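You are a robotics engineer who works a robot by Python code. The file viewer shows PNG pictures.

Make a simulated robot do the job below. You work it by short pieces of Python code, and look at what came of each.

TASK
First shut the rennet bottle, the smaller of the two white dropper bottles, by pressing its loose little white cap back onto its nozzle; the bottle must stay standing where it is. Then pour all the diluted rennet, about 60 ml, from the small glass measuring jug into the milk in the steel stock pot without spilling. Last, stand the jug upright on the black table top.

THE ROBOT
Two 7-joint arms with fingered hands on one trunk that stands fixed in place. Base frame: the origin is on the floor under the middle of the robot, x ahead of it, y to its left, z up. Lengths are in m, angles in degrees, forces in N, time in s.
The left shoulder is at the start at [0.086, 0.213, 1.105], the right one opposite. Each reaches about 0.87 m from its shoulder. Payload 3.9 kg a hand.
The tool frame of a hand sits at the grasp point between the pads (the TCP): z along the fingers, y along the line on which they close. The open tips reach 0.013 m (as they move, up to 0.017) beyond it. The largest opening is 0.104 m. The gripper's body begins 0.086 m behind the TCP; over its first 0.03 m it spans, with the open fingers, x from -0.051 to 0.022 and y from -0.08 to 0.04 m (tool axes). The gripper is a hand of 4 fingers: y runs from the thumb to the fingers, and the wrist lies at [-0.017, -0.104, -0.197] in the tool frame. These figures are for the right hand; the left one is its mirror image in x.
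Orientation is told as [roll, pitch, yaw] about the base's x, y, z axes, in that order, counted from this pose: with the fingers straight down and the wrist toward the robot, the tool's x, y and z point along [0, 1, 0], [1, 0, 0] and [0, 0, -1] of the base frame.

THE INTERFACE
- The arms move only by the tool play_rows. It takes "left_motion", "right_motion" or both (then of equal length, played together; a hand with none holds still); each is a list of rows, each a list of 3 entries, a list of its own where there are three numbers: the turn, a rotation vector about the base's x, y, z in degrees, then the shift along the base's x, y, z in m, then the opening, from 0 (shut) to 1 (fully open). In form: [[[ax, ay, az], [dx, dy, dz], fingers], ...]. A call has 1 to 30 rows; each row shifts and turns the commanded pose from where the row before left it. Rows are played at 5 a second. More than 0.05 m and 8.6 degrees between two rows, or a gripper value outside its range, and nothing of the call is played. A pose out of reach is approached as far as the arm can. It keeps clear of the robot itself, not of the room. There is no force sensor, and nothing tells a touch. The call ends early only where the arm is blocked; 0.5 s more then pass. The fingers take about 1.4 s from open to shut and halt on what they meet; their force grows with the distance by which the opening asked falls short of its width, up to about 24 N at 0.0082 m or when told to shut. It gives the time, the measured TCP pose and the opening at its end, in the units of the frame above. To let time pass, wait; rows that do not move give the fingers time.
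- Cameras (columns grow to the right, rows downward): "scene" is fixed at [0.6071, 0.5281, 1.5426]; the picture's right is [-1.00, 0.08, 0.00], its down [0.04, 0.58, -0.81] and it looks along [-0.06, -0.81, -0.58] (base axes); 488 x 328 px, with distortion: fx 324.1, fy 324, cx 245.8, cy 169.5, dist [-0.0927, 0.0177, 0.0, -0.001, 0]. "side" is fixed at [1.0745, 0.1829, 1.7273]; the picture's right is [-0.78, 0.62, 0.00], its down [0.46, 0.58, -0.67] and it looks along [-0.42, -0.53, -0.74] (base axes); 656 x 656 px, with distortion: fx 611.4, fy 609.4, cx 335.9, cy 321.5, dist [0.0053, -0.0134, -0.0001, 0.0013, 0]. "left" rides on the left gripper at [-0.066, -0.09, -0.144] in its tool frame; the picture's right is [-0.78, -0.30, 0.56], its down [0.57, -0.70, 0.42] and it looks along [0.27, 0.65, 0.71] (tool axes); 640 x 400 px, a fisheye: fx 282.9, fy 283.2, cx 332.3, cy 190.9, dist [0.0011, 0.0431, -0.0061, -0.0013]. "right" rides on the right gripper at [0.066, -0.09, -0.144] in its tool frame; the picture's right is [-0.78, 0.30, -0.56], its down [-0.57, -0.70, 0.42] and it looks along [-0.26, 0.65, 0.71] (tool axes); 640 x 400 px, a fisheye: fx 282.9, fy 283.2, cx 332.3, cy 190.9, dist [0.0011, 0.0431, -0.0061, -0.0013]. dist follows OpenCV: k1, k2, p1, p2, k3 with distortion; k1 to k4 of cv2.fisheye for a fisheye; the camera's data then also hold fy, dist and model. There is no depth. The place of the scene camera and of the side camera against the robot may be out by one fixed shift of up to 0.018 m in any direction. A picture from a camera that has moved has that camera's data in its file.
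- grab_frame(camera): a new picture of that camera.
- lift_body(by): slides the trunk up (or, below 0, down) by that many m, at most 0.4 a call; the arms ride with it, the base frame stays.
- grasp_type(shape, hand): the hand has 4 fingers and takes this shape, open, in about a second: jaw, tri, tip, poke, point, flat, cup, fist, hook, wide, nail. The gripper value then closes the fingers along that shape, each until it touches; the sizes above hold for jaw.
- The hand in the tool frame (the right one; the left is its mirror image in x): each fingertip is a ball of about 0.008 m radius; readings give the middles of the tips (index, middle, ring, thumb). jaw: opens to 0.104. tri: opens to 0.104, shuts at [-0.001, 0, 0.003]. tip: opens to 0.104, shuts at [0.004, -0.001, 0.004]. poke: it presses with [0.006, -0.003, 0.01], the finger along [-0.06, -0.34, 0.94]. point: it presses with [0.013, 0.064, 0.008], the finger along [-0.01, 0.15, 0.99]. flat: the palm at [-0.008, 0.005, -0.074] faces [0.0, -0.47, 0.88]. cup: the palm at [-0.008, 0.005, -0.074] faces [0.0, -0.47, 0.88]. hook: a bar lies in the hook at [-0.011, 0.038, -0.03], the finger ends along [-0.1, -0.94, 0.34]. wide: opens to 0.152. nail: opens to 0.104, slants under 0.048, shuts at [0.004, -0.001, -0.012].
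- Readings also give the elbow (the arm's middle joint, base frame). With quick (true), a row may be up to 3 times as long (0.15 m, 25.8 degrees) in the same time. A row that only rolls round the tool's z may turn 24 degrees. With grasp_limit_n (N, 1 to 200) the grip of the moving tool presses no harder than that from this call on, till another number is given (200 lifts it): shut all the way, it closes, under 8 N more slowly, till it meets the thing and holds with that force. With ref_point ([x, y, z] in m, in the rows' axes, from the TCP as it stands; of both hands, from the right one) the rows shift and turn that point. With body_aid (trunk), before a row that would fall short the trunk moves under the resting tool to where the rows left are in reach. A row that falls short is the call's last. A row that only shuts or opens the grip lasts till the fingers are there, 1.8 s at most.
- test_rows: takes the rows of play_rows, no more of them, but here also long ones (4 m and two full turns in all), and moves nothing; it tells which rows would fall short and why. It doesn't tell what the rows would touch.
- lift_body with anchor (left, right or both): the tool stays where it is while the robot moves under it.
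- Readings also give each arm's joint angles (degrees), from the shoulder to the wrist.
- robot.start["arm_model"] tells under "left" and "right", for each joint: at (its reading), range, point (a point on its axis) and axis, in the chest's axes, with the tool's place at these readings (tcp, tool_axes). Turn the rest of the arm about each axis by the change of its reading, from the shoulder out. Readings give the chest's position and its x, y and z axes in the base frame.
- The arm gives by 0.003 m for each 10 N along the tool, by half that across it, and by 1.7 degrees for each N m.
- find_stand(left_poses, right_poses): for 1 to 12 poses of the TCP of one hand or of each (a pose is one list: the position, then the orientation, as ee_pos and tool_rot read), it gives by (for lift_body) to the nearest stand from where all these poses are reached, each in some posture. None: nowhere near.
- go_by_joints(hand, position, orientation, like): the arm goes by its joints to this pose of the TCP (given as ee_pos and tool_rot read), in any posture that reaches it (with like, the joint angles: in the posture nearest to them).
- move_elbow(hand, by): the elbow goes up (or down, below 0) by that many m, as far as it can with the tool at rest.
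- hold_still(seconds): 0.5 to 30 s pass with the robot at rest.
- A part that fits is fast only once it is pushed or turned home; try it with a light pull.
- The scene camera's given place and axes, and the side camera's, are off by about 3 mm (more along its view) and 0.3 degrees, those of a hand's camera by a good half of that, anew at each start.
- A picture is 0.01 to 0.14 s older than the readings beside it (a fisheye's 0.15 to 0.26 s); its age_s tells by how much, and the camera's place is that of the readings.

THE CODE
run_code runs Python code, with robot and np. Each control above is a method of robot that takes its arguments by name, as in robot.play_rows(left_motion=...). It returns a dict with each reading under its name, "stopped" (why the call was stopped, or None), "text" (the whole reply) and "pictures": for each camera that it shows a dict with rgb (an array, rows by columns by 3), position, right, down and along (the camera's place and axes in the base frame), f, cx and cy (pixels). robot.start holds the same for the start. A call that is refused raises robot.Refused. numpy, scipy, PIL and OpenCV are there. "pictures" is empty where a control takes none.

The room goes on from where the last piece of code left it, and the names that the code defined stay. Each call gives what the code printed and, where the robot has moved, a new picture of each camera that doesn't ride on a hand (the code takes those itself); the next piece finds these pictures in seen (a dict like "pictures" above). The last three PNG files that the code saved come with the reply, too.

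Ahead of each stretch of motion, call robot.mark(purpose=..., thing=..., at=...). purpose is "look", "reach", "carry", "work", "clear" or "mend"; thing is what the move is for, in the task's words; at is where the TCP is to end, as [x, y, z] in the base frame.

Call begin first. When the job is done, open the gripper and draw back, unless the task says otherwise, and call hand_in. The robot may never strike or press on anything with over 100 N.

Request:
begin()

```text
The code runs in /workdir/runs/start0.
clock: 0.0
left_ee_pos: [0.593, -0.0525, 1.3022]
left_tool_rot: [-0.1, 0.0, 0.0]
left_width: 0.1036
left_shape: jaw
left_fingertips: [[-0.0126, 0.0595, 0.0025], [0.0108, 0.0601, 0.0044], [0.0354, 0.0603, -0.0003], [0.0006, -0.0601, 0.0019]]
left_joint angles: [130.1, 24.6, -63.5, 27.3, -100.2, 99.1, -149.3]
left_elbow: [0.2991, 0.1612, 1.2944]
right_ee_pos: [0.4148, -0.4418, 1.2713]
right_tool_rot: [0.0, 0.0, 0.0]
right_width: 0.1037
right_shape: jaw
right_fingertips: [[0.0119, 0.0593, 0.0031], [-0.0112, 0.06, 0.0041], [-0.0352, 0.0592, -0.0001], [0.0, -0.0599, 0.0013]]
right_joint angles: [31.9, 109.0, 22.4, 95.2, 107.3, -103.9, 20.3]
right_elbow: [0.096, -0.4863, 1.1921]
trunk travel left (down, up): [-0.525, 0.415]
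chest position: [0.0001, 0.0003, 1.0722]
chest axes: [[1.0, 0.0004, -0.0002], [-0.0004, 1.0, 0.0002], [0.0002, -0.0002, 1.0]]
at 0 s; pictures: scene, side
```

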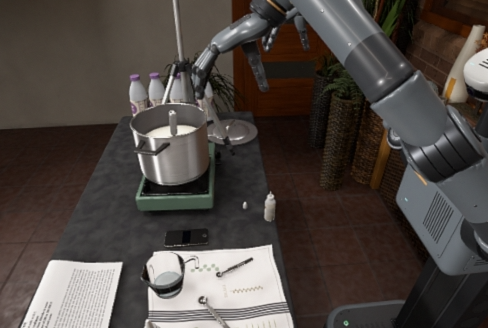

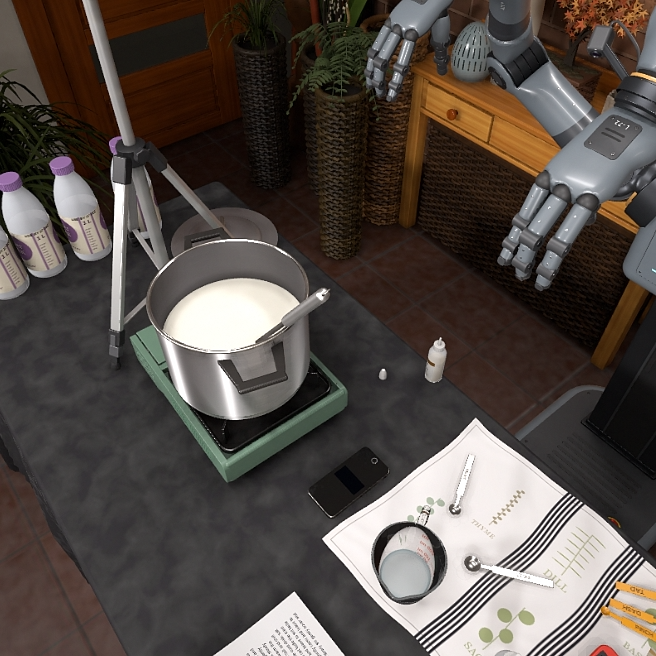

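```python
import pprint, cv2
from PIL import Image
st=robot.start
print(st.keys())
pprint.pprint({k:v for k,v in st.items() if k not in('pictures','text')})
for c,p in st['pictures'].items():
    print(c,{k:v for k,v in p.items() if k!='rgb'})
P={}
for c in ['scene','side','left','right']:
    r=robot.grab_frame(camera=c)
    P[c]=r['pictures'][c]
    print(c,{k:v for k,v in P[c].items() if k!='rgb'})
Image.fromarray(P['left']['rgb']).resize((1280,800),Image.LANCZOS).save('l.png')
Image.fromarray(P['right']['rgb']).resize((1280,800),Image.LANCZOS).save('r.png')
Image.fromarray(P['scene']['rgb']).resize((488*3,328*3),Image.LANCZOS).save('s.png')
```

```text
rot', 'right_width', 'right_shape', 'right_fingertips', 'right_joint angles', 'right_elbow', 'trunk travel left (down, up)', 'chest position', 'chest axes', 'pictures', 'arm_model'])
{'arm_model': {'left': {'at': [130.11,
                               24.57,
                               -63.49,
                               27.25,
                               -100.17,
                               99.14,
                               -149.33],
                        'axis': [[0.0, -0.9554, -0.2954],
                                 [-0.6444, -0.2259, 0.7306],
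                                 [-0.7583, 0.066, -0.6485],
                                 [0.6205, -0.2316, -0.7492],
                                 [-0.5827, 0.5031, -0.6382],
                                 [0.4069, 0.8604, 0.3068],
                                 [-0.602, 0.0, 0.7985]],
                        'point': [[0.0698, 0.1537, 0.0001],
                                  [0.0855, 0.2133, 0.0323],
                                  [0.1513, 0.2075, 0.0886],
                                  [0.2989, 0.1653, 0.2239],
                                  [0.3781, 0.1352, 0.2987],
                                  [0.4881, -0.0344, 0.4278],
                                  [0.5212, -0.0344, 0.3839]],
                        'range': [[-66.0, 170.0],
                                  [-23.0, 147.0],
                                  [-147.0, 147.0],
                                  [2.0, 144.0],
                                  [-164.0, 164.0],
                                  [-115.0, 115.0],
                                  [-172.0, 172.0]],
                        'slides': [False,
                                   False,
                                   False,
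                                   False,
                                   False,
                                   False,
                                   False],
                        'tcp': [0.5926, -0.0512, 0.2313],
                        'tool_axes': [[-0.0004, 1.0, -0.0003],
                                      [1.0, 0.0004, 0.0002],
                                      [0.0002, -0.0004, -1.0]]},
               'right': {'at': [31.93,
                                108.96,
                                22.42,
                                95.23,
                                107.34,
                                -103.93,
                                20.29],
                         'axis': [[0.0, -0.9553, 0.2957],
                                  [-0.8486, -0.1564, -0.5054],
                                  [-0.0164, -0.9471, 0.3207],
                                  [-0.8125, 0.1996, 0.5478],
                                  [0.5819, 0.3368, 0.7403],
                                  [0.2773, -0.9378, 0.2088],
                                  [0.602, 0.0002, -0.7985]],
                         'point': [[0.0698, -0.1534, 0.0001],
                                   [0.0807, -0.2219, 0.0031],
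                                   [0.0793, -0.3041, 0.0309],
                                   [0.0933, -0.4883, 0.1188],
                                   [0.1579, -0.479, 0.2112],
                                   [0.3098, -0.4587, 0.3956],
                                   [0.3429, -0.4586, 0.3517]],
                         'range': [[-66.0, 170.0],
                                   [-23.0, 147.0],
                                   [-147.0, 147.0],
                                   [2.0, 144.0],
                                   [-164.0, 164.0],
                                   [-115.0, 115.0],
                                   [-172.0, 172.0]],
                         'slides': [False,
                                    False,
                                    False,
                                    False,
                                    False,
                                    False,
                                    False],
                         'tcp': [0.4143, -0.4418, 0.1991],
                         'tool_axes': [[-0.0005, 1.0, -0.0001],
                                       [1.0, 0.0005, 0.0003],
                                       [0.0003, -0.0001, -1.0]]}},
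 'chest axes': [[1.0, 0.0004, -0.0002],
                [-0.0004, 1.0, 0.0002],
                [0.0002, -0.0002, 1.0]],
 'chest position': [0.0001, 0.0003, 1.0722],
 'clock': 0.0,
 'left_ee_pos': [0.593, -0.0525, 1.3022],
 'left_elbow': [0.2991, 0.1612, 1.2944],
 'left_fingertips': [[-0.0126, 0.0595, 0.0025],
                     [0.0108, 0.0601, 0.0044],
                     [0.0354, 0.0603, -0.0003],
                     [0.0006, -0.0601, 0.0019]],
 'left_joint angles': [130.1, 24.6, -63.5, 27.3, -100.2, 99.1, -149.3],
 'left_shape': 'jaw',
 'left_tool_rot': [-0.1, 0.0, 0.0],
 'left_width': 0.1036,
 'right_ee_pos': [0.4148, -0.4418, 1.2713],
 'right_elbow': [0.096, -0.4863, 1.1921],
 'right_fingertips': [[0.0119, 0.0593, 0.0031],
                      [-0.0112, 0.06, 0.0041],
                      [-0.0352, 0.0592, -0.0001],
                      [0.0, -0.0599, 0.0013]],
 'right_joint angles': [31.9, 109.0, 22.4, 95.2, 107.3, -103.9, 20.3],
 'right_shape': 'jaw',
 'right_tool_rot': [0.0, 0.0, 0.0],
 'right_width': 0.1037,
 'stopped': None,
 'trunk travel left (down, up)': [-0.525, 0.415]}
scene {'position': array([0.6071, 0.5281, 1.5426]), 'right': array([-0.9971,  0.0761,  0.    ]), 'down': array([ 0.0445,  0.5831, -0.8112]), 'along': array([-0.0617, -0.8088, -0.5848]), 'f': 324.1, 'cx': 245.8, 'cy': 169.5, 'fy': 324.0, 'dist': array([-0.0927,  0.0177,  0.    , -0.001 ,  0.    ]), 'model': 'radial', 'age_s': 0.042}
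right {'position': array([ 0.3243, -0.3746,  1.4148]), 'right': array([ 0.2972, -0.7765,  0.5556]), 'down': array([-0.7009, -0.5725, -0.4253]), 'along': array([ 0.6483, -0.2631, -0.7145]), 'f': 282.9, 'cx': 332.3, 'cy': 190.9, 'fy': 283.2, 'dist': array([ 0.0011,  0.0431, -0.0061, -0.0013]), 'model': 'fisheye', 'age_s': 0.184}
left {'position': array([ 0.5016, -0.1176,  1.447 ]), 'right': array([-0.2946, -0.7755, -0.5585]), 'down': array([-0.702 ,  0.5722, -0.424 ]), 'along': array([ 0.6483,  0.2672, -0.713 ]), 'f': 282.9, 'cx': 332.3, 'cy': 190.9, 'fy': 283.2, 'dist': array([ 0.0011,  0.0431, -0.0061, -0.0013]), 'model': 'fisheye', 'age_s': 0.225}
side {'position': array([1.0745, 0.1829, 1.7273]), 'right': array([-0.7814,  0.624 ,  0.    ]), 'down': array([ 0.462 ,  0.5785, -0.6722]), 'along': array([-0.4195, -0.5253, -0.7404]), 'f': 611.4, 'cx': 335.9, 'cy': 321.5, 'fy': 609.4, 'dist': array([ 0.0053, -0.0134, -0.0001,  0.0013,  0.    ]), 'model': 'radial', 'age_s': 0.071}
scene {'position': array([0.6071, 0.5281, 1.5426]), 'right': array([-0.9971,  0.0761,  0.    ]), 'down': array([ 0.0445,  0.5831, -0.8112]), 'along': array([-0.0617, -0.8088, -0.5848]), 'f': 324.1, 'cx': 245.8, 'cy': 169.5, 'fy': 324.0, 'dist': array([-0.0927,  0.0177,  0.    , -0.001 ,  0.    ]), 'model': 'radial', 'age_s': 0.042}
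side {'position': array([1.0745, 0.1829, 1.7273]), 'right': array([-0.7814,  0.624 ,  0.    ]), 'down': array([ 0.462 ,  0.5785, -0.6722]), 'along': array([-0.4195, -0.5253, -0.7404]), 'f': 611.4, 'cx': 335.9, 'cy': 321.5, 'fy': 609.4, 'dist': array([ 0.0053, -0.0134, -0.0001,  0.0013,  0.    ]), 'model': 'radial', 'age_s': 0.071}
left {'position': array([ 0.5016, -0.1176,  1.447 ]), 'right': array([-0.2946, -0.7755, -0.5585]), 'down': array([-0.702 ,  0.5722, -0.424 ]), 'along': array([ 0.6483,  0.2672, -0.713 ]), 'f': 282.9, 'cx': 332.3, 'cy': 190.9, 'fy': 283.2, 'dist': array([ 0.0011,  0.0431, -0.0061, -0.0013]), 'model': 'fisheye', 'age_s': 0.225}
right {'position': array([ 0.3243, -0.3746,  1.4148]), 'right': array([ 0.2972, -0.7765,  0.5556]), 'down': array([-0.7009, -0.5725, -0.4253]), 'along': array([ 0.6483, -0.2631, -0.7145]), 'f': 282.9, 'cx': 332.3, 'cy': 190.9, 'fy': 283.2, 'dist': array([ 0.0011,  0.0431, -0.0061, -0.0013]), 'model': 'fisheye', 'age_s': 0.184}
at 0 s; pictures: l.png, r.png, s.png
```

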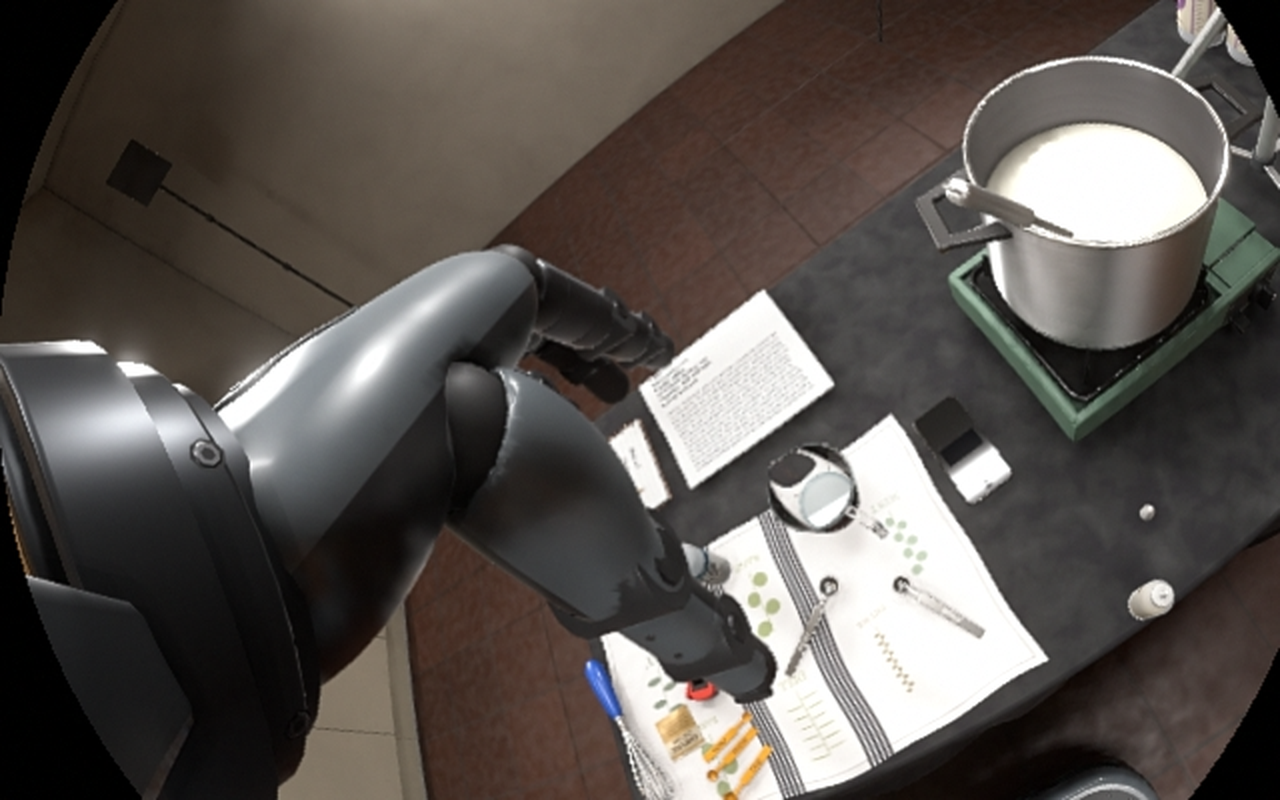

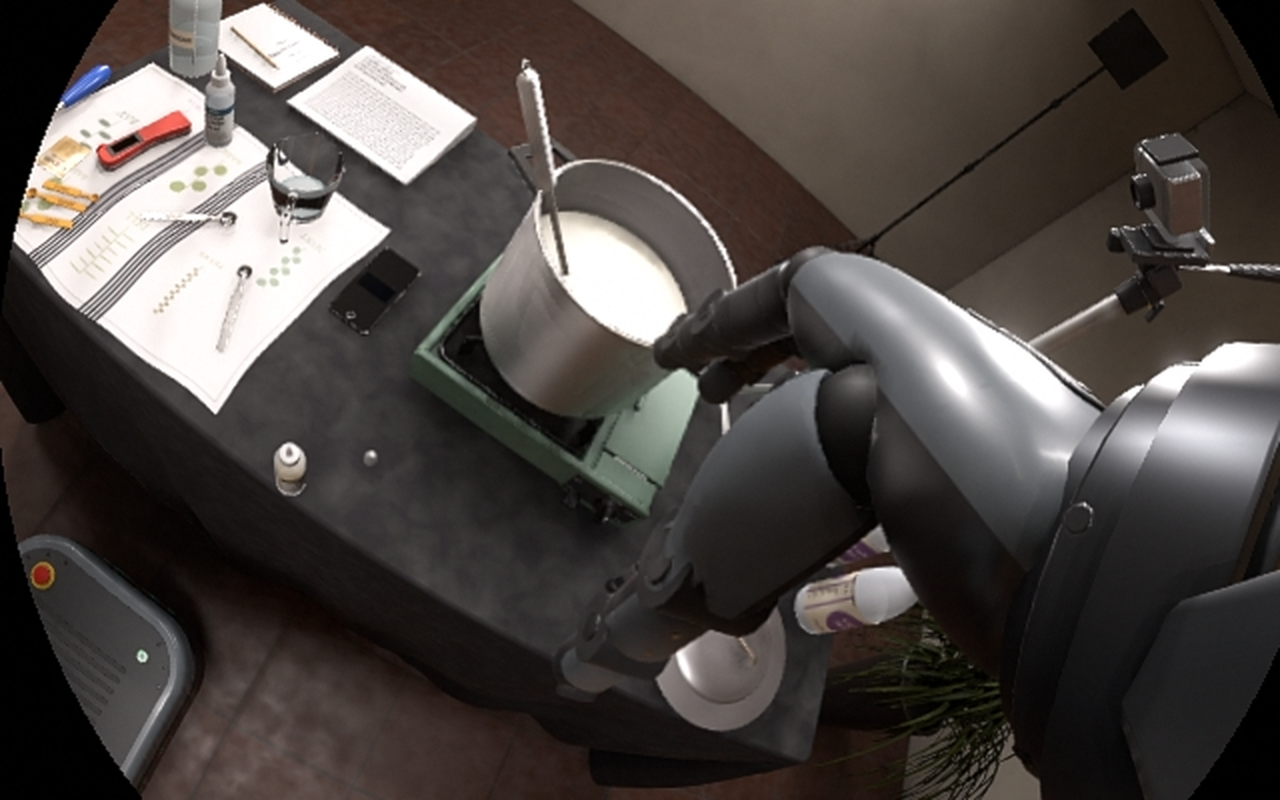

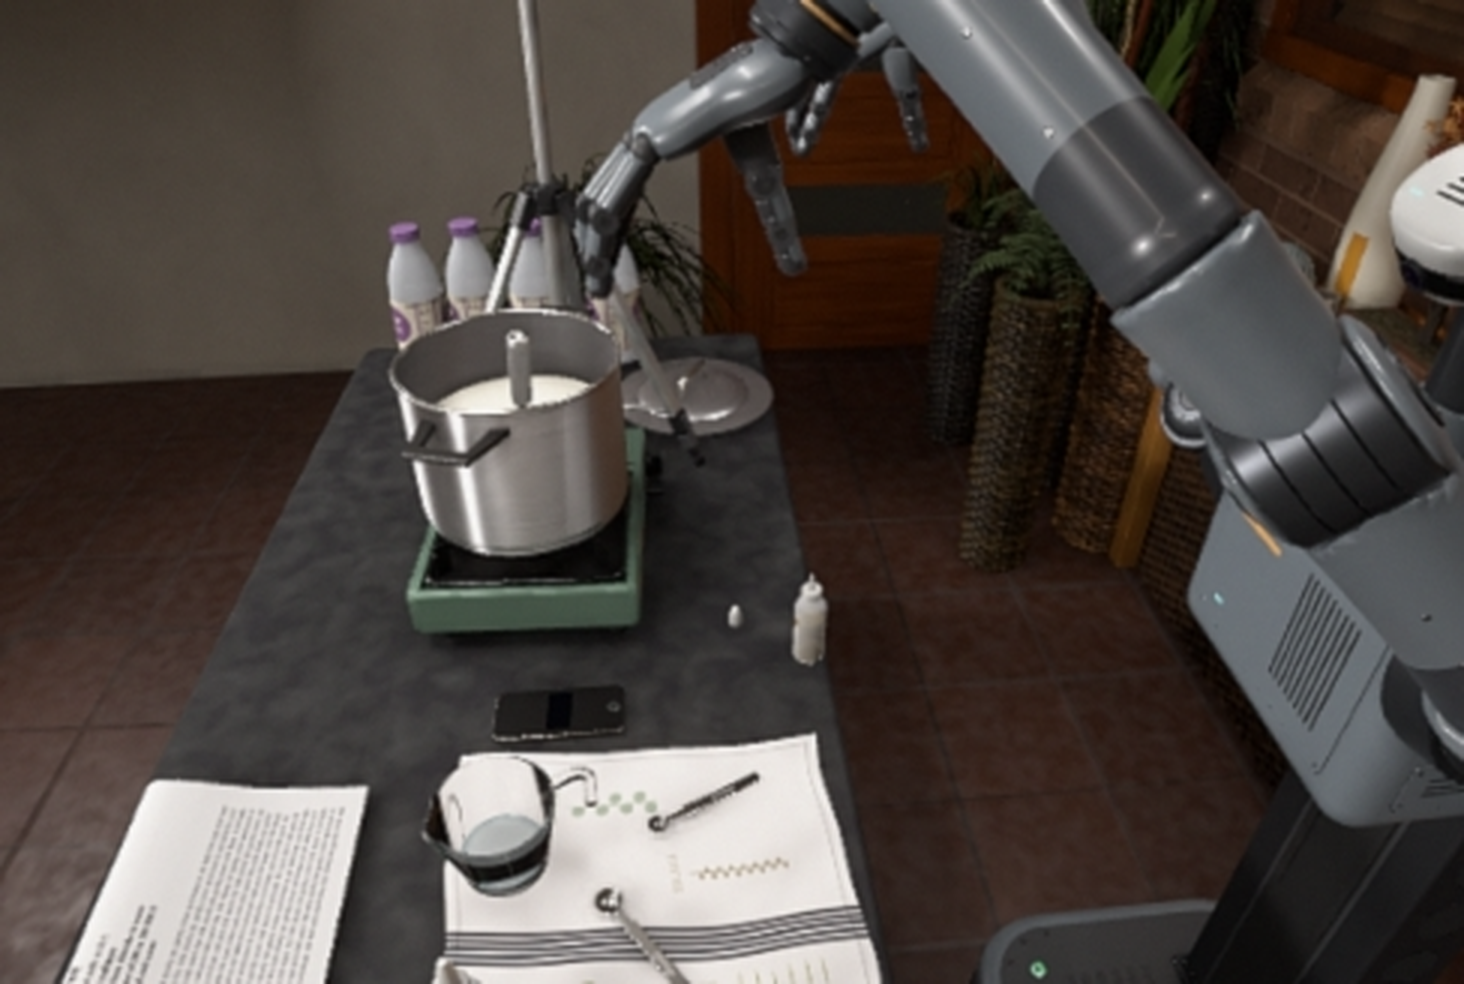

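```python
from scipy.spatial.transform import Rotation as Rot
from PIL import ImageDraw
def Kof(p): return np.array([[p['f'],0,p['cx']],[0,p.get('fy',p['f']),p['cy']],[0,0,1.]])
def Rcam(p):
    M=np.stack([p['right'],p['down'],p['along']],1); u,s,vt=np.linalg.svd(M); return u@vt
def ray(p,uv):
    a=np.array(uv,float).reshape(-1,1,2)
    if p['model']=='fisheye': n=cv2.fisheye.undistortPoints(a,Kof(p),np.array(p['dist'],float).reshape(4,1))
    else: n=cv2.undistortPoints(a,Kof(p),np.array(p['dist'],float))
    n=n.reshape(-1,2); d=np.c_[n,np.ones(len(n))]@Rcam(p).T
    d/=np.linalg.norm(d,axis=1,keepdims=True)
    return d if np.ndim(uv)>1 else d[0]
def proj(p,X):
    X=np.array(X,float); one=X.ndim==1
    Y=(X.reshape(-1,3)-p['position'])@Rcam(p)
    if p['model']=='fisheye':
        r=np.hypot(Y[:,0],Y[:,1]); th=np.arctan2(r,Y[:,2]); k=p['dist']
        td=th*(1+k[0]*th**2+k[1]*th**4+k[2]*th**6+k[3]*th**8)
        uv=np.c_[p['f']*td*Y[:,0]/r+p['cx'],p['fy']*td*Y[:,1]/r+p['cy']]
    else:
        uv=cv2.projectPoints(Y.reshape(-1,1,3),np.zeros(3),np.zeros(3),Kof(p),np.array(p['dist'],float))[0].reshape(-1,2)
    return uv[0] if one else uv
def tri(obs):
    A=np.zeros((3,3));b=np.zeros(3)
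    for p,uv in obs:
        d=ray(p,uv);M=np.eye(3)-np.outer(d,d);A+=M;b+=M@p['position']
    X=np.linalg.solve(A,b)
    return X,[np.round(proj(p,X)-np.array(uv),1) for p,uv in obs]
def onz(p,uv,z):
    d=ray(p,uv); return p['position']+d*(z-p['position'][2])/d[2]
def crop(p,c,h,s=8,pts=None,grid=10,lines=None,gamma=1.0):
    hx,hy=(h,h) if np.isscalar(h) else h
    x0=int(round(c[0]-hx));y0=int(round(c[1]-hy))
    rgb=p['rgb']
    if gamma!=1: rgb=(255*(rgb/255.)**gamma).astype(np.uint8)
    im=Image.fromarray(rgb).crop((x0,y0,x0+2*hx,y0+2*hy)).resize((2*hx*s,2*hy*s),Image.BICUBIC)
    d=ImageDraw.Draw(im)
    f=lambda u,v:((u-x0+.5)*s,(v-y0+.5)*s)
    if grid:
        for u in range((x0//grid+1)*grid,x0+2*hx,grid):
            x,_=f(u,0); d.line([(x,0),(x,8)],fill=(255,255,0)); d.text((x+2,8),str(u),fill=(255,255,0))
        for v in range((y0//grid+1)*grid,y0+2*hy,grid):
            _,y=f(0,v); d.line([(0,y),(8,y)],fill=(255,255,0)); d.text((10,y-5),str(v),fill=(255,255,0))
    if pts is not None:
        for q in pts:
            x,y=f(*q); d.ellipse([x-2,y-2,x+2,y+2],fill=(255,0,0))
    if lines is not None:
        for i,L in enumerate(lines):
            d.line([f(*q) for q in L],fill=[(255,0,0),(0,255,0),(0,200,255),(255,0,255)][i%4],width=1)
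    return im
def tile(ims,name,cols=2):
    w=max(i.width for i in ims);h=max(i.height for i in ims);rows=(len(ims)+cols-1)//cols
    o=Image.new('RGB',(w*cols,h*rows))
    for k,i in enumerate(ims): o.paste(i,((k%cols)*w,(k//cols)*h))
    o.save(name)
P0=dict(P)
tile([crop(P['scene'],(258,207),30,10),crop(P['side'],(410,362),50,6),crop(P['left'],(574,280),30,10),crop(P['right'],(162,232),30,10)],'a.png')
tile([crop(P['scene'],(170,275),38,8),crop(P['side'],(410,555),60,5),crop(P['left'],(414,247),38,8),crop(P['right'],(150,93),38,8)],'b.png')
```

```text
at 0 s; pictures: a.png, b.png
```

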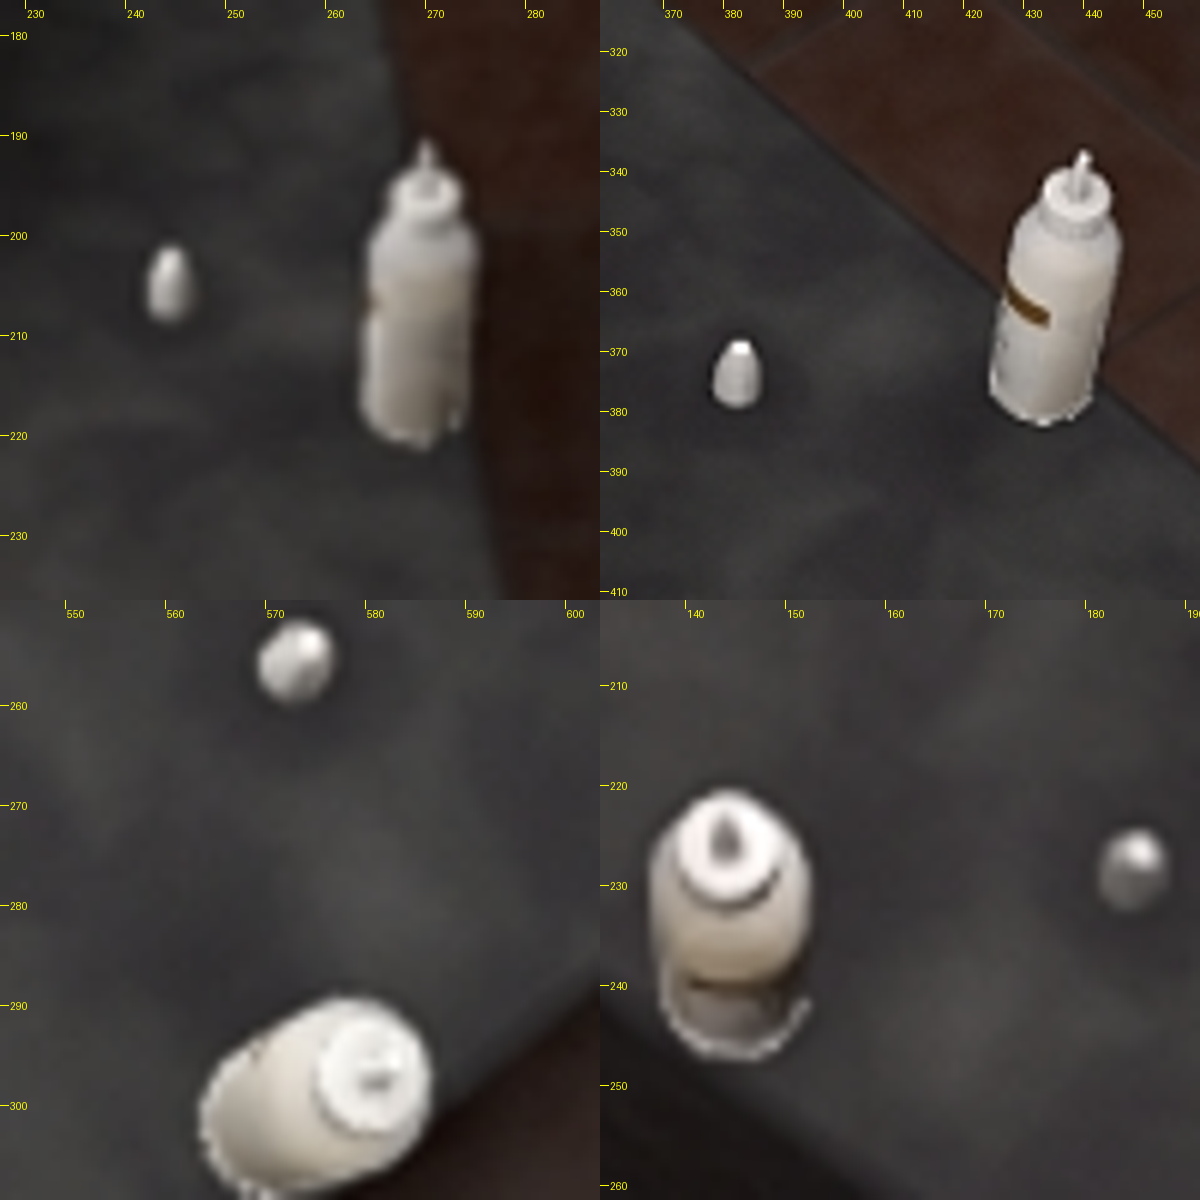

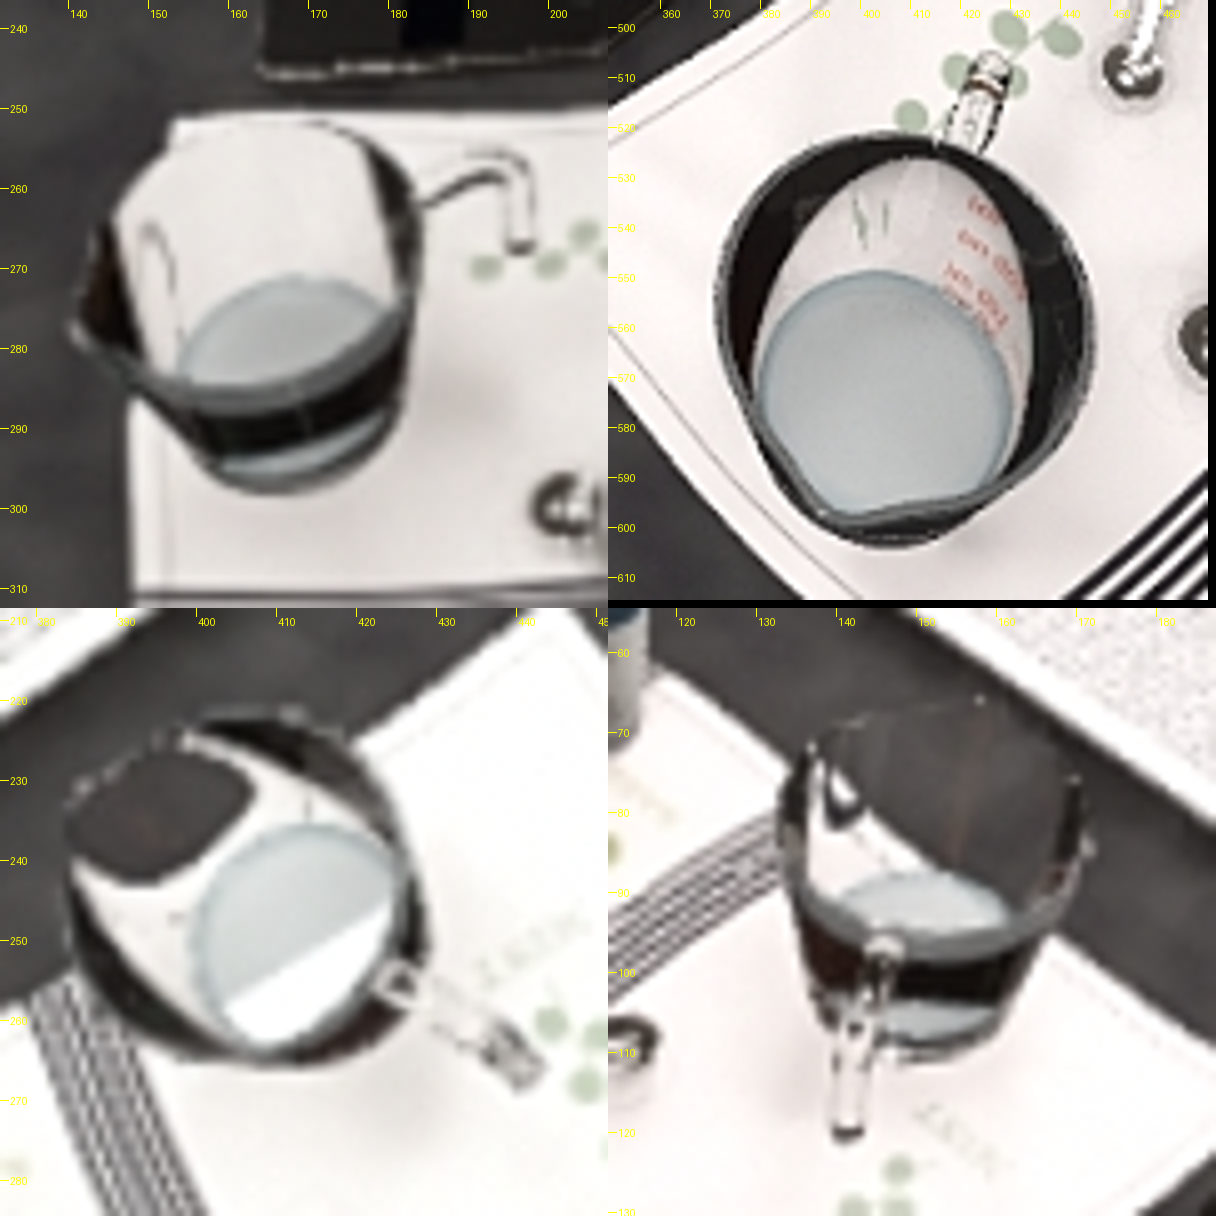

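```python
np.set_printoptions(precision=4,suppress=True,linewidth=150)
F={'captop':dict(scene=(244.6,201.8),side=(383,369.2),left=(574.6,253.6),right=(185.6,226.3)),
'collar':dict(scene=(270,195.5),side=(439,343.7),left=(580.7,297.3),right=(144.3,226.3))}
for k,o in F.items():
    print(k,'hands',tri([(P[c],o[c]) for c in('left','right')]),'fixed',tri([(P[c],o[c]) for c in('scene','side')]))
pts={'scene':[(272,245),(153,251),(122,262),(137,199)],'side':[(476,418),(322,538),(296,593),(226,467)],'left':[(524,329),(445,207),(417,191),(538,207)],'right':[(108,206),(195,115),(202,91),(208,176)]}
ims=[]
for i in range(4):
    for c in ['scene','side','left','right']:
        ims.append(crop(P[c],pts[c][i],15,10,grid=5))
tile(ims,'a.png',4)
```

```text
captop hands (array([ 0.5476, -0.3171,  0.7837]), [array([0. , 1.2]), array([ 1. , -0.4])]) fixed (array([ 0.5454, -0.3325,  0.7802]), [array([ 0.1, -0.1]), array([-0. ,  0.3])])
collar hands (array([ 0.4701, -0.2566,  0.8578]), [array([-0. ,  0.8]), array([ 0.7, -0.3])]) fixed (array([ 0.4666, -0.2711,  0.8563]), [array([ 0.1, -0.1]), array([-0.1,  0.3])])
at 0 s; pictures: a.png
```

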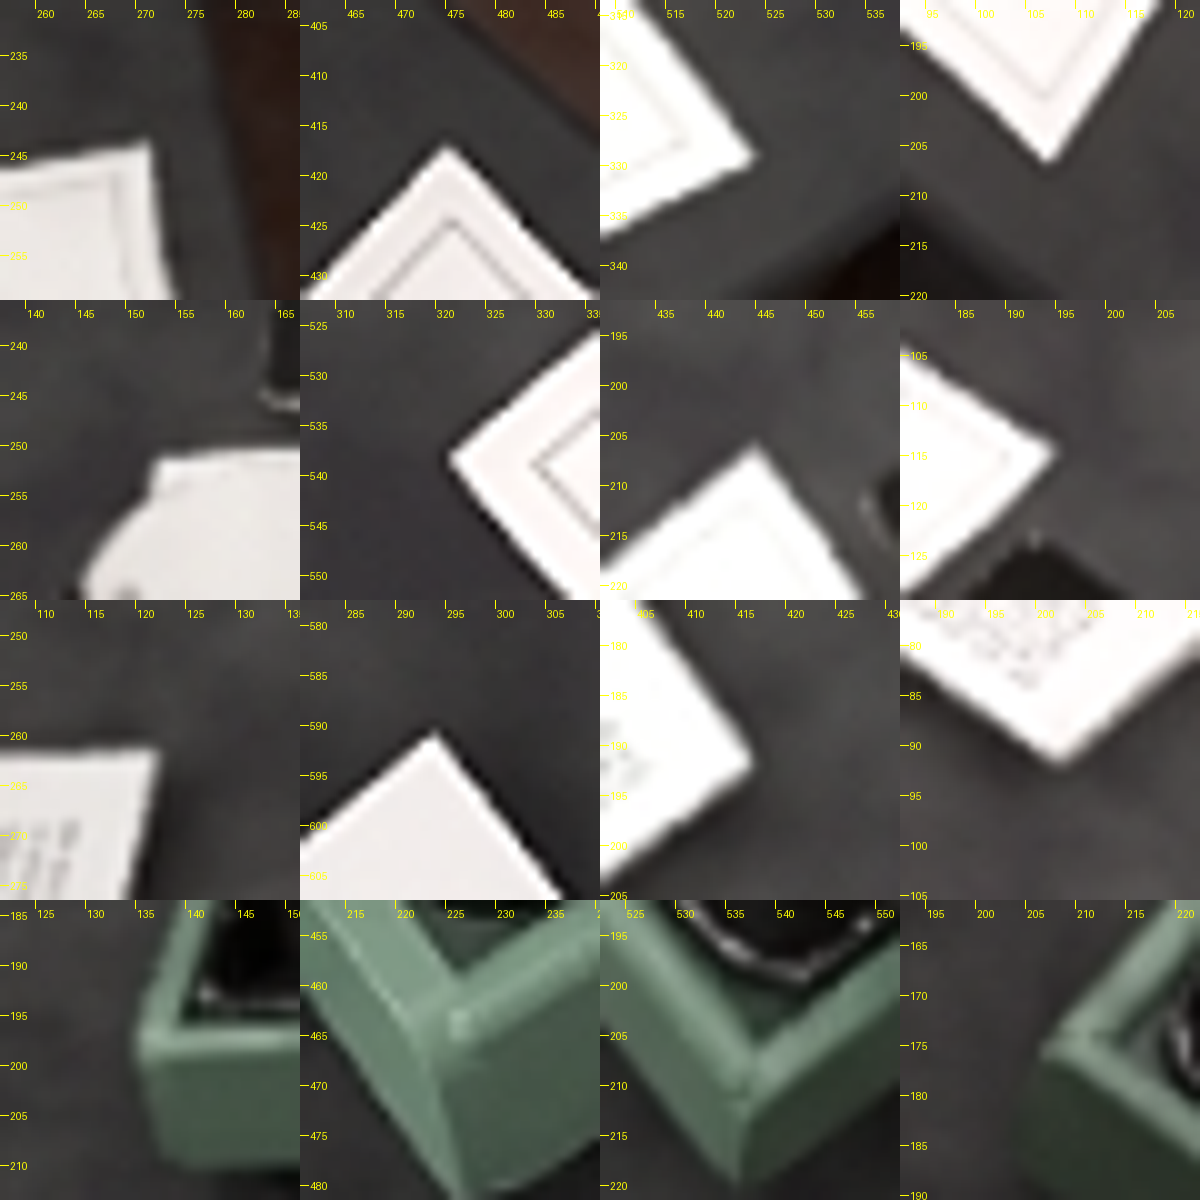

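```python
F.update({'tw1':dict(scene=(272.3,243.9),side=(475.1,416.8),left=(524.3,329.0),right=(107.3,207.0)),
'tw2':dict(scene=(153.1,251.2),side=(321.0,538.2),left=(445.0,205.7),right=(195.3,114.8)),
'pap':dict(scene=(122.4,261.4),side=(293.9,590.5),left=(417.2,192.0),right=(202.4,92.3))})
for k,o in F.items():
    a=tri([(P[c],o[c]) for c in('left','right')]);b=tri([(P[c],o[c]) for c in('scene','side')])
    print(k,'hands',a,'fixed',b,a[0]-b[0])
tile([crop(P['scene'],(172,145),60,5,grid=20),crop(P['side'],(240,320),100,3,grid=20),crop(P['left'],(540,100),100,3,grid=20),crop(P['right'],(300,120),100,3,grid=20)],'a.png')
```

```text
captop hands (array([ 0.5476, -0.3171,  0.7837]), [array([0. , 1.2]), array([ 1. , -0.4])]) fixed (array([ 0.5454, -0.3325,  0.7802]), [array([ 0.1, -0.1]), array([-0. ,  0.3])]) [0.0022 0.0155 0.0035]
collar hands (array([ 0.4701, -0.2566,  0.8578]), [array([-0. ,  0.8]), array([ 0.7, -0.3])]) fixed (array([ 0.4666, -0.2711,  0.8563]), [array([ 0.1, -0.1]), array([-0.1,  0.3])]) [0.0036 0.0146 0.0015]
tw1 hands (array([ 0.4774, -0.14  ,  0.7638]), [array([-0.1,  1. ]), array([ 0.8, -0.3])]) fixed (array([ 0.4706, -0.1541,  0.7543]), [array([ 0.1, -0.1]), array([-0. ,  0.2])]) [0.0068 0.0141 0.0095]
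tw2 hands (array([ 0.8421, -0.1355,  0.7607]), [array([0. , 1.1]), array([ 0.9, -0.3])]) fixed (array([ 0.8421, -0.1471,  0.7598]), [array([ 0.3, -0.3]), array([-0.1,  0.8])]) [-0.      0.0116  0.0009]
pap hands (array([ 0.9274, -0.0938,  0.7625]), [array([0. , 0.6]), array([ 0.5, -0.2])]) fixed (array([ 0.9259, -0.1054,  0.7687]), [array([ 0.3, -0.3]), array([-0.1,  0.9])]) [ 0.0015  0.0116 -0.0062]
at 0 s; pictures: a.png
```

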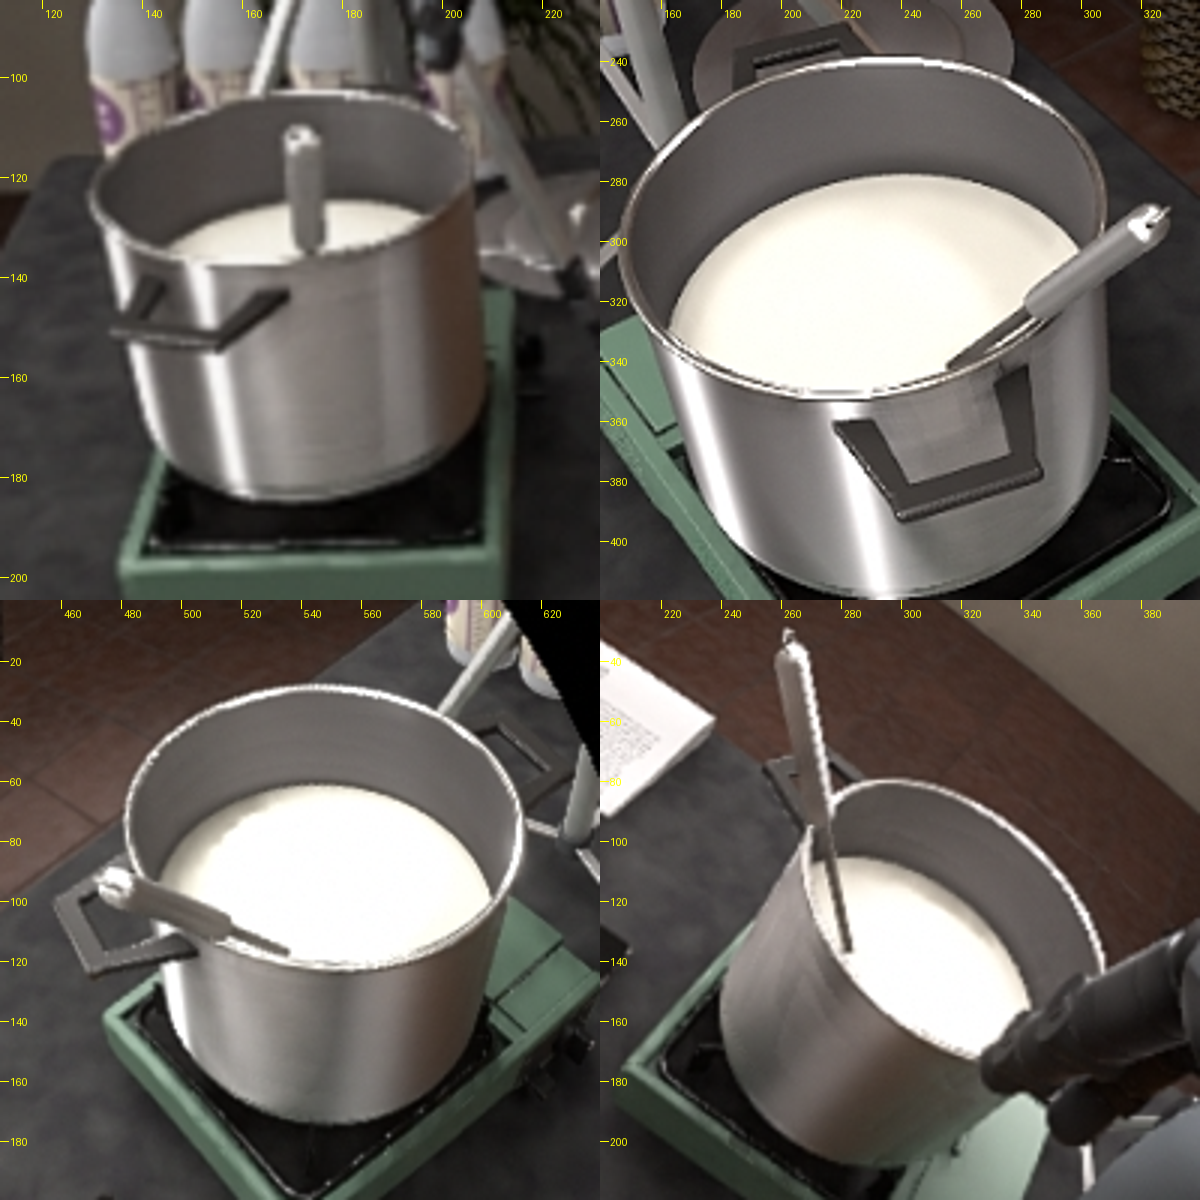

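```python
from scipy.optimize import least_squares
F['ladle']=dict(scene=(171.3,112.3),side=(322.5,295.3),left=(477.5,95),right=(264,38))
F['ladle2']=dict(side=(283,322),left=(515,108.5))
def adj(p,x,shift=np.zeros(3)):
    q=dict(p);R=Rot.from_rotvec(np.radians(x[3:6])).as_matrix()
    q['position']=p['position']+x[:3]+shift
    for k in('right','down','along'): q[k]=R@p[k]
    return q
cams=['scene','side','left','right']; keys=['captop','collar','tw1','tw2','pap']
def build(x):
    return {c:adj(P0[c],x[3+6*i:9+6*i],x[:3] if i<2 else np.zeros(3)) for i,c in enumerate(cams)}
def res(x):
    C=build(x);r=list(x[:3]/0.012)
    for i in range(4):
        s=1 if i<2 else .6
        r+=list(x[3+6*i:6+6*i]/(0.002*s))+list(x[6+6*i:9+6*i]/(0.2*s))
    for j,k in enumerate(keys):
        for c,uv in F[k].items(): r+=list((proj(C[c],x[27+3*j:30+3*j])-uv)/0.35)
    return r
x0=np.r_[np.zeros(27),np.concatenate([tri([(P0[c],F[k][c]) for c in('left','right')])[0] for k in keys])]
s=least_squares(res,x0,x_scale=np.r_[[.01]*3,([.002]*3+[.2]*3)*4,[.01]*15]);xb=s.x;C0=build(xb)
print(xb[:3],xb[3:27].reshape(4,6),s.cost); print(dict(zip(keys,xb[27:].reshape(-1,3))))
for k in['ladle','ladle2']: print(k,tri([(C0[c],uv) for c,uv in F[k].items()]))
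def circ(c,r,n=73):
    t=np.linspace(0,2*np.pi,n);return np.c_[c[0]+r*np.cos(t),c[1]+r*np.sin(t),np.full(n,c[2])]
def fitcirc(obs,x0):
    def f(x):
        return [np.linalg.norm(onz(p,uv,x[2])[:2]-x[:2])-x[3] for p,uv in obs]
    s=least_squares(f,x0);return s.x,s.fun
rim=[(C0['left'],u) for u in[(482,76),(545,28),(613.5,77),(560,122),(503,42),(598,48)]]+[(C0['side'],u) for u in[(147,302),(233,239.5),(308,290),(218,352),(170,260),(165,337)]]+[(C0['right'],u) for u in[(297,80),(350,108),(303,157),(268,104)]]+[(C0['scene'],u) for u in [(130,124),(206,116),(168,102.5),(165,137)]]
pot,e=fitcirc(rim,[.75,-.45,1.0,.13]);print('pot',pot,e)
milk=[(C0['left'],u) for u in[(547,61.5),(510,73),(585,75)]]+[(C0['side'],u) for u in[(240,278),(175,305),(285,289)]]+[(C0['right'],u) for u in[(280,105.5),(330,133)]]
print('milk',fitcirc(milk,[.75,-.45,.95,.13]))
tile([crop(C0[c],cc,h,s,grid=20,lines=[proj(C0[c],circ(pot[:3],pot[3]))]) for c,cc,h,s in[('scene',(172,145),60,5),('side',(240,320),100,3),('left',(540,100),100,3),('right',(300,120),100,3)]],'a.png')
```

```text
[ 0.002   0.0056 -0.0095] [[ 0.0003 -0.0012 -0.0008 -0.0717 -0.0189 -0.0002]
 [-0.0002  0.0013  0.0005  0.1495  0.1176 -0.1517]
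 [-0.0002  0.0007 -0.0006  0.1063  0.0739 -0.0394]
 [ 0.0002 -0.0007  0.0007 -0.0619 -0.1131  0.0304]] 9.20046787416965
{'captop': array([ 0.5486, -0.317 ,  0.7807]), 'collar': array([ 0.4707, -0.2563,  0.8558]), 'tw1': array([ 0.4776, -0.1387,  0.7594]), 'tw2': array([ 0.8427, -0.1348,  0.7599]), 'pap': array([ 0.9253, -0.0944,  0.7664])}
ladle (array([ 0.7441, -0.2496,  1.1614]), [array([0.4, 0.6]), array([-0.5, -0.2]), array([ 0.2, -0.6]), array([ 0. , -0.6])])
ladle2 (array([ 0.7604, -0.3229,  1.0573]), [array([0.2, 0.2]), array([ 0.1, -0.2])])
pot [ 0.7879 -0.4291  1.0577  0.1206] [-0.0007  0.0002  0.0008  0.0021 -0.0055 -0.0034  0.0009 -0.0008  0.0014  0.0016  0.0019  0.0026 -0.0024 -0.0036 -0.0069  0.0011  0.0013  0.001
  0.0066  0.0015]
milk (array([ 0.7856, -0.4307,  0.9589,  0.126 ]), array([ 0.0039, -0.0011, -0.003 ,  0.002 ,  0.0014, -0.0013,  0.0015, -0.0034]))
at 0 s; pictures: a.png
```

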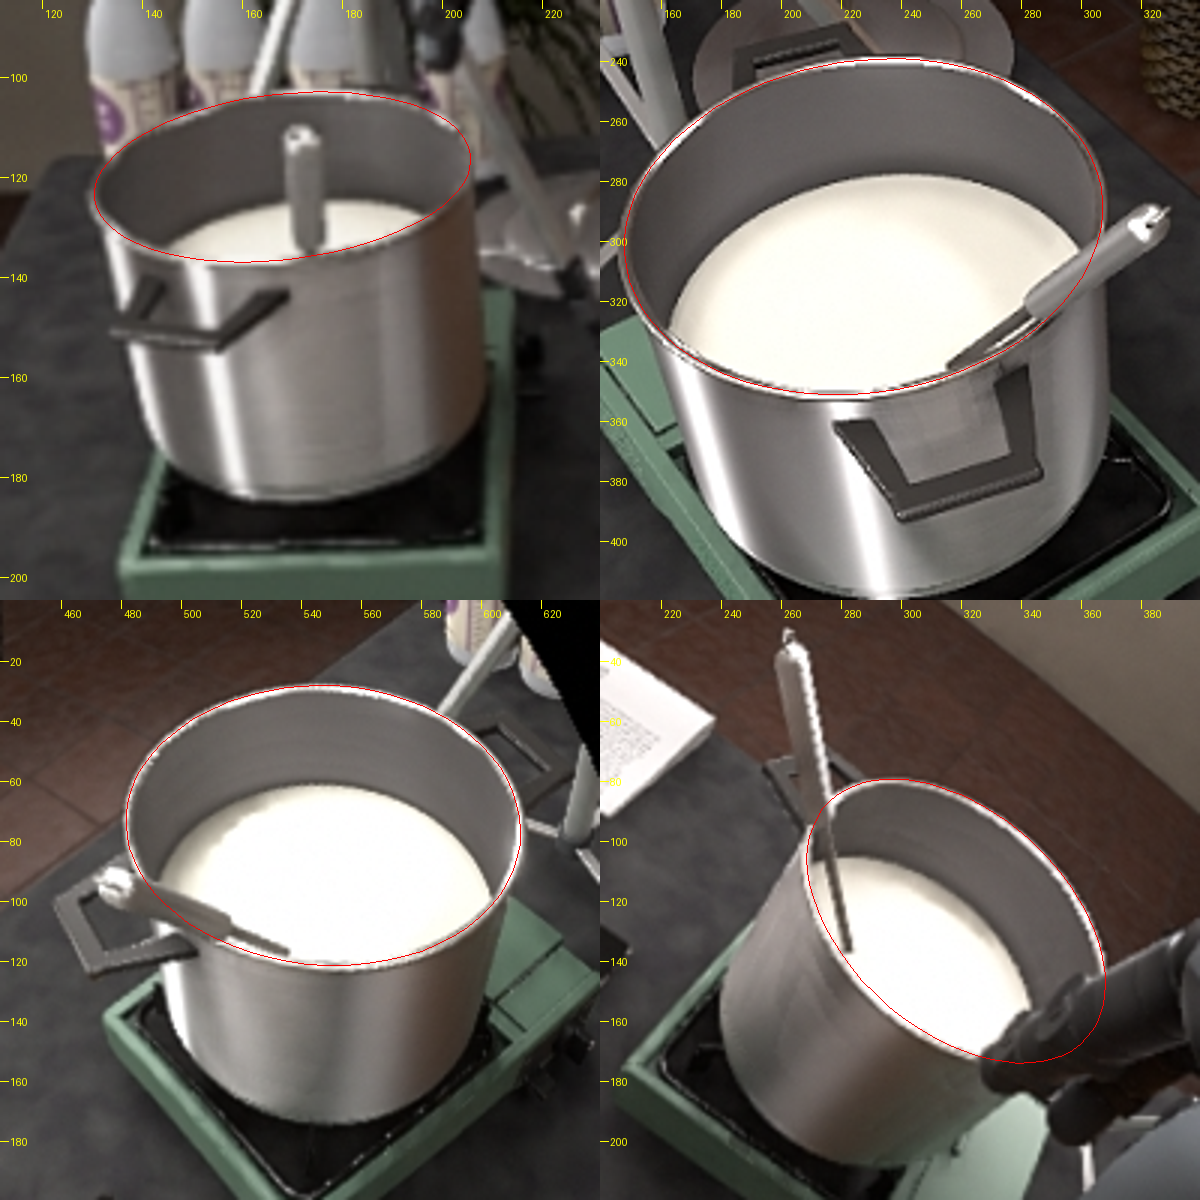

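```python
S,D,L,R_=C0['scene'],C0['side'],C0['left'],C0['right']
jr=[(D,u) for u in[(371,556),(385,530),(408,521),(432,529),(447,562),(437,584)]]+[(S,u) for u in[(168,251.5),(184,266),(180,279),(165,287.5),(150,257)]]+[(L,u) for u in[(384,245),(392,260),(408,265.7),(424,252),(420,235)]]+[(R_,u) for u in[(133,82),(138,94),(153,98),(169,88)]]
jug,e=fitcirc(jr,[.77,-.03,.85,.045]);print('jugrim',jug,e)
print('spout',tri([(S,(140.5,278)),(D,(393,599)),(L,(385,231)),(R_,(158,66))]))
print('handle end',tri([(S,(196.5,267.5)),(L,(441,267)),(R_,(141.3,120)),(D,(426,507))]))
print('handle knee',tri([(S,(195,257.5)),(L,(437,263)),(R_,(142.5,107)),(D,(424,514))]))
print('handle root',tri([(S,(184,262)),(L,(425,255)),(R_,(146,97)),(D,(419,526))]))
liq=[(D,u) for u in[(403,549),(379,574),(430,576),(385,558),(422,556)]]+[(S,u) for u in[(168,271),(154,283),(179,275)]]+[(L,u) for u in[(415,235.5),(399,251),(404,240)]]+[(R_,u) for u in[(152,87.3),(141,91)]]
print('liq',fitcirc(liq,[.77,-.03,.8,.035]))
print('nozzle',tri([(S,(270.1,190.7)),(D,(440.3,337.3)),(R_,(144,223))]))
print('tripod hub',tri([(S,(180,65)),(D,(133,152))]))
print('tripod pole top', ray(S,(175,0)), ray(D,(92,0)))
print('tripod foot near',onz(S,(233,153),.758),'far',onz(D,(115,365),.758))
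print('phone',[onz(D,u,.765) for u in[(308,489),(368,447),(391,471),(331,517)]])
print('burner',tri([(L,(537,210)),(R_,(208,175)),(S,(212,197))]), onz(S,(137,198),.83), onz(L,(537,219),.765))
print('table edge',[onz(D,u,.758) for u in[(372,316),(460,389),(560,470)]],[onz(S,u,.758) for u in[(266,180),(278,239),(293,325)]])
print('big bottle',onz(R_,(109,68),.76), 'tall',onz(R_,(97,33),.76))
print('spoons',onz(D,(455,509),.765),onz(D,(472,456),.765),onz(D,(472,563),.765),onz(D,(553,585),.765))
tile([crop(C0[c],cc,h,s,lines=[proj(C0[c],circ(jug[:3],jug[3]))]) for c,cc,h,s in[('scene',(170,275),38,8),('side',(410,555),60,5),('left',(414,247),38,8),('right',(150,93),38,8)]],'a.png')
```

```text
jugrim [ 0.7803 -0.0055  0.8394  0.0538] [ 0.0016 -0.0009  0.0015  0.0027 -0.0006 -0.0032  0.0028 -0.0032  0.0018  0.0046  0.0056  0.001  -0.0048  0.0005 -0.0006 -0.0124 -0.0028  0.0044
  0.0046 -0.0028]
spout (array([0.8368, 0.0234, 0.8427]), [array([0. , 0.1]), array([1.4, 0.2]), array([-0. ,  0.4]), array([ 1., -0.])])
handle end (array([ 0.6974, -0.0501,  0.7929]), [array([ 2.2, -3.2]), array([ 1.2, -0.2]), array([-0.6, -0.6]), array([-0.3,  7.7])])
handle knee (array([ 0.7065, -0.0458,  0.8248]), [array([-0.8,  0.8]), array([-1.5, -1.2]), array([0.1, 1.4]), array([ 1.7, -2.8])])
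handle root (array([ 0.7331, -0.0317,  0.832 ]), [array([-0.3, -0.7]), array([-0.8, -0.2]), array([0.1, 1. ]), array([1.1, 0.5])])
liq (array([ 0.782 , -0.0061,  0.7783,  0.0377]), array([ 0.0001,  0.0012,  0.    , -0.0005,  0.0015, -0.0001, -0.0015, -0.0007, -0.0004,  0.0013,  0.0004,  0.001 , -0.0023]))
nozzle (array([ 0.4713, -0.2563,  0.8753]), [array([0.2, 0.2]), array([-0.1, -0.3]), array([ 0.3, -0.3])])
tripod hub (array([ 0.7705, -0.7467,  1.133 ]), [array([ 0.3, -0.5]), array([-0.2,  1.2])])
tripod pole top [ 0.1195 -0.9848 -0.1263] [-0.2956 -0.8991 -0.323 ]
tripod foot near [ 0.5746 -0.6698  0.758 ] far [ 0.9458 -0.67    0.758 ]
phone [array([ 0.8088, -0.2136,  0.765 ]), array([ 0.6771, -0.2117,  0.765 ]), array([ 0.677 , -0.1513,  0.765 ]), array([ 0.8093, -0.1507,  0.765 ])]
burner (array([ 0.6629, -0.2931,  0.8335]), [array([0.2, 1.9]), array([0.1, 0.3]), array([-1.1, -0.6])]) [ 0.9099 -0.3067  0.83  ] [ 0.6676 -0.3014  0.765 ]
table edge [array([ 0.4585, -0.4514,  0.758 ]), array([ 0.4523, -0.2007,  0.758 ]), array([0.4435, 0.0279, 0.758 ])] [array([ 0.4543, -0.4649,  0.758 ]), array([ 0.4548, -0.1576,  0.758 ]), array([0.4609, 0.1291, 0.758 ])]
big bottle [0.7863 0.1796 0.76  ] tall [0.865  0.3426 0.76  ]
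spoons [ 0.6414 -0.0342  0.765 ] [ 0.5464 -0.0843  0.765 ] [0.6853 0.044  0.765 ] [0.6144 0.1432 0.765 ]
at 0 s; pictures: a.png
```

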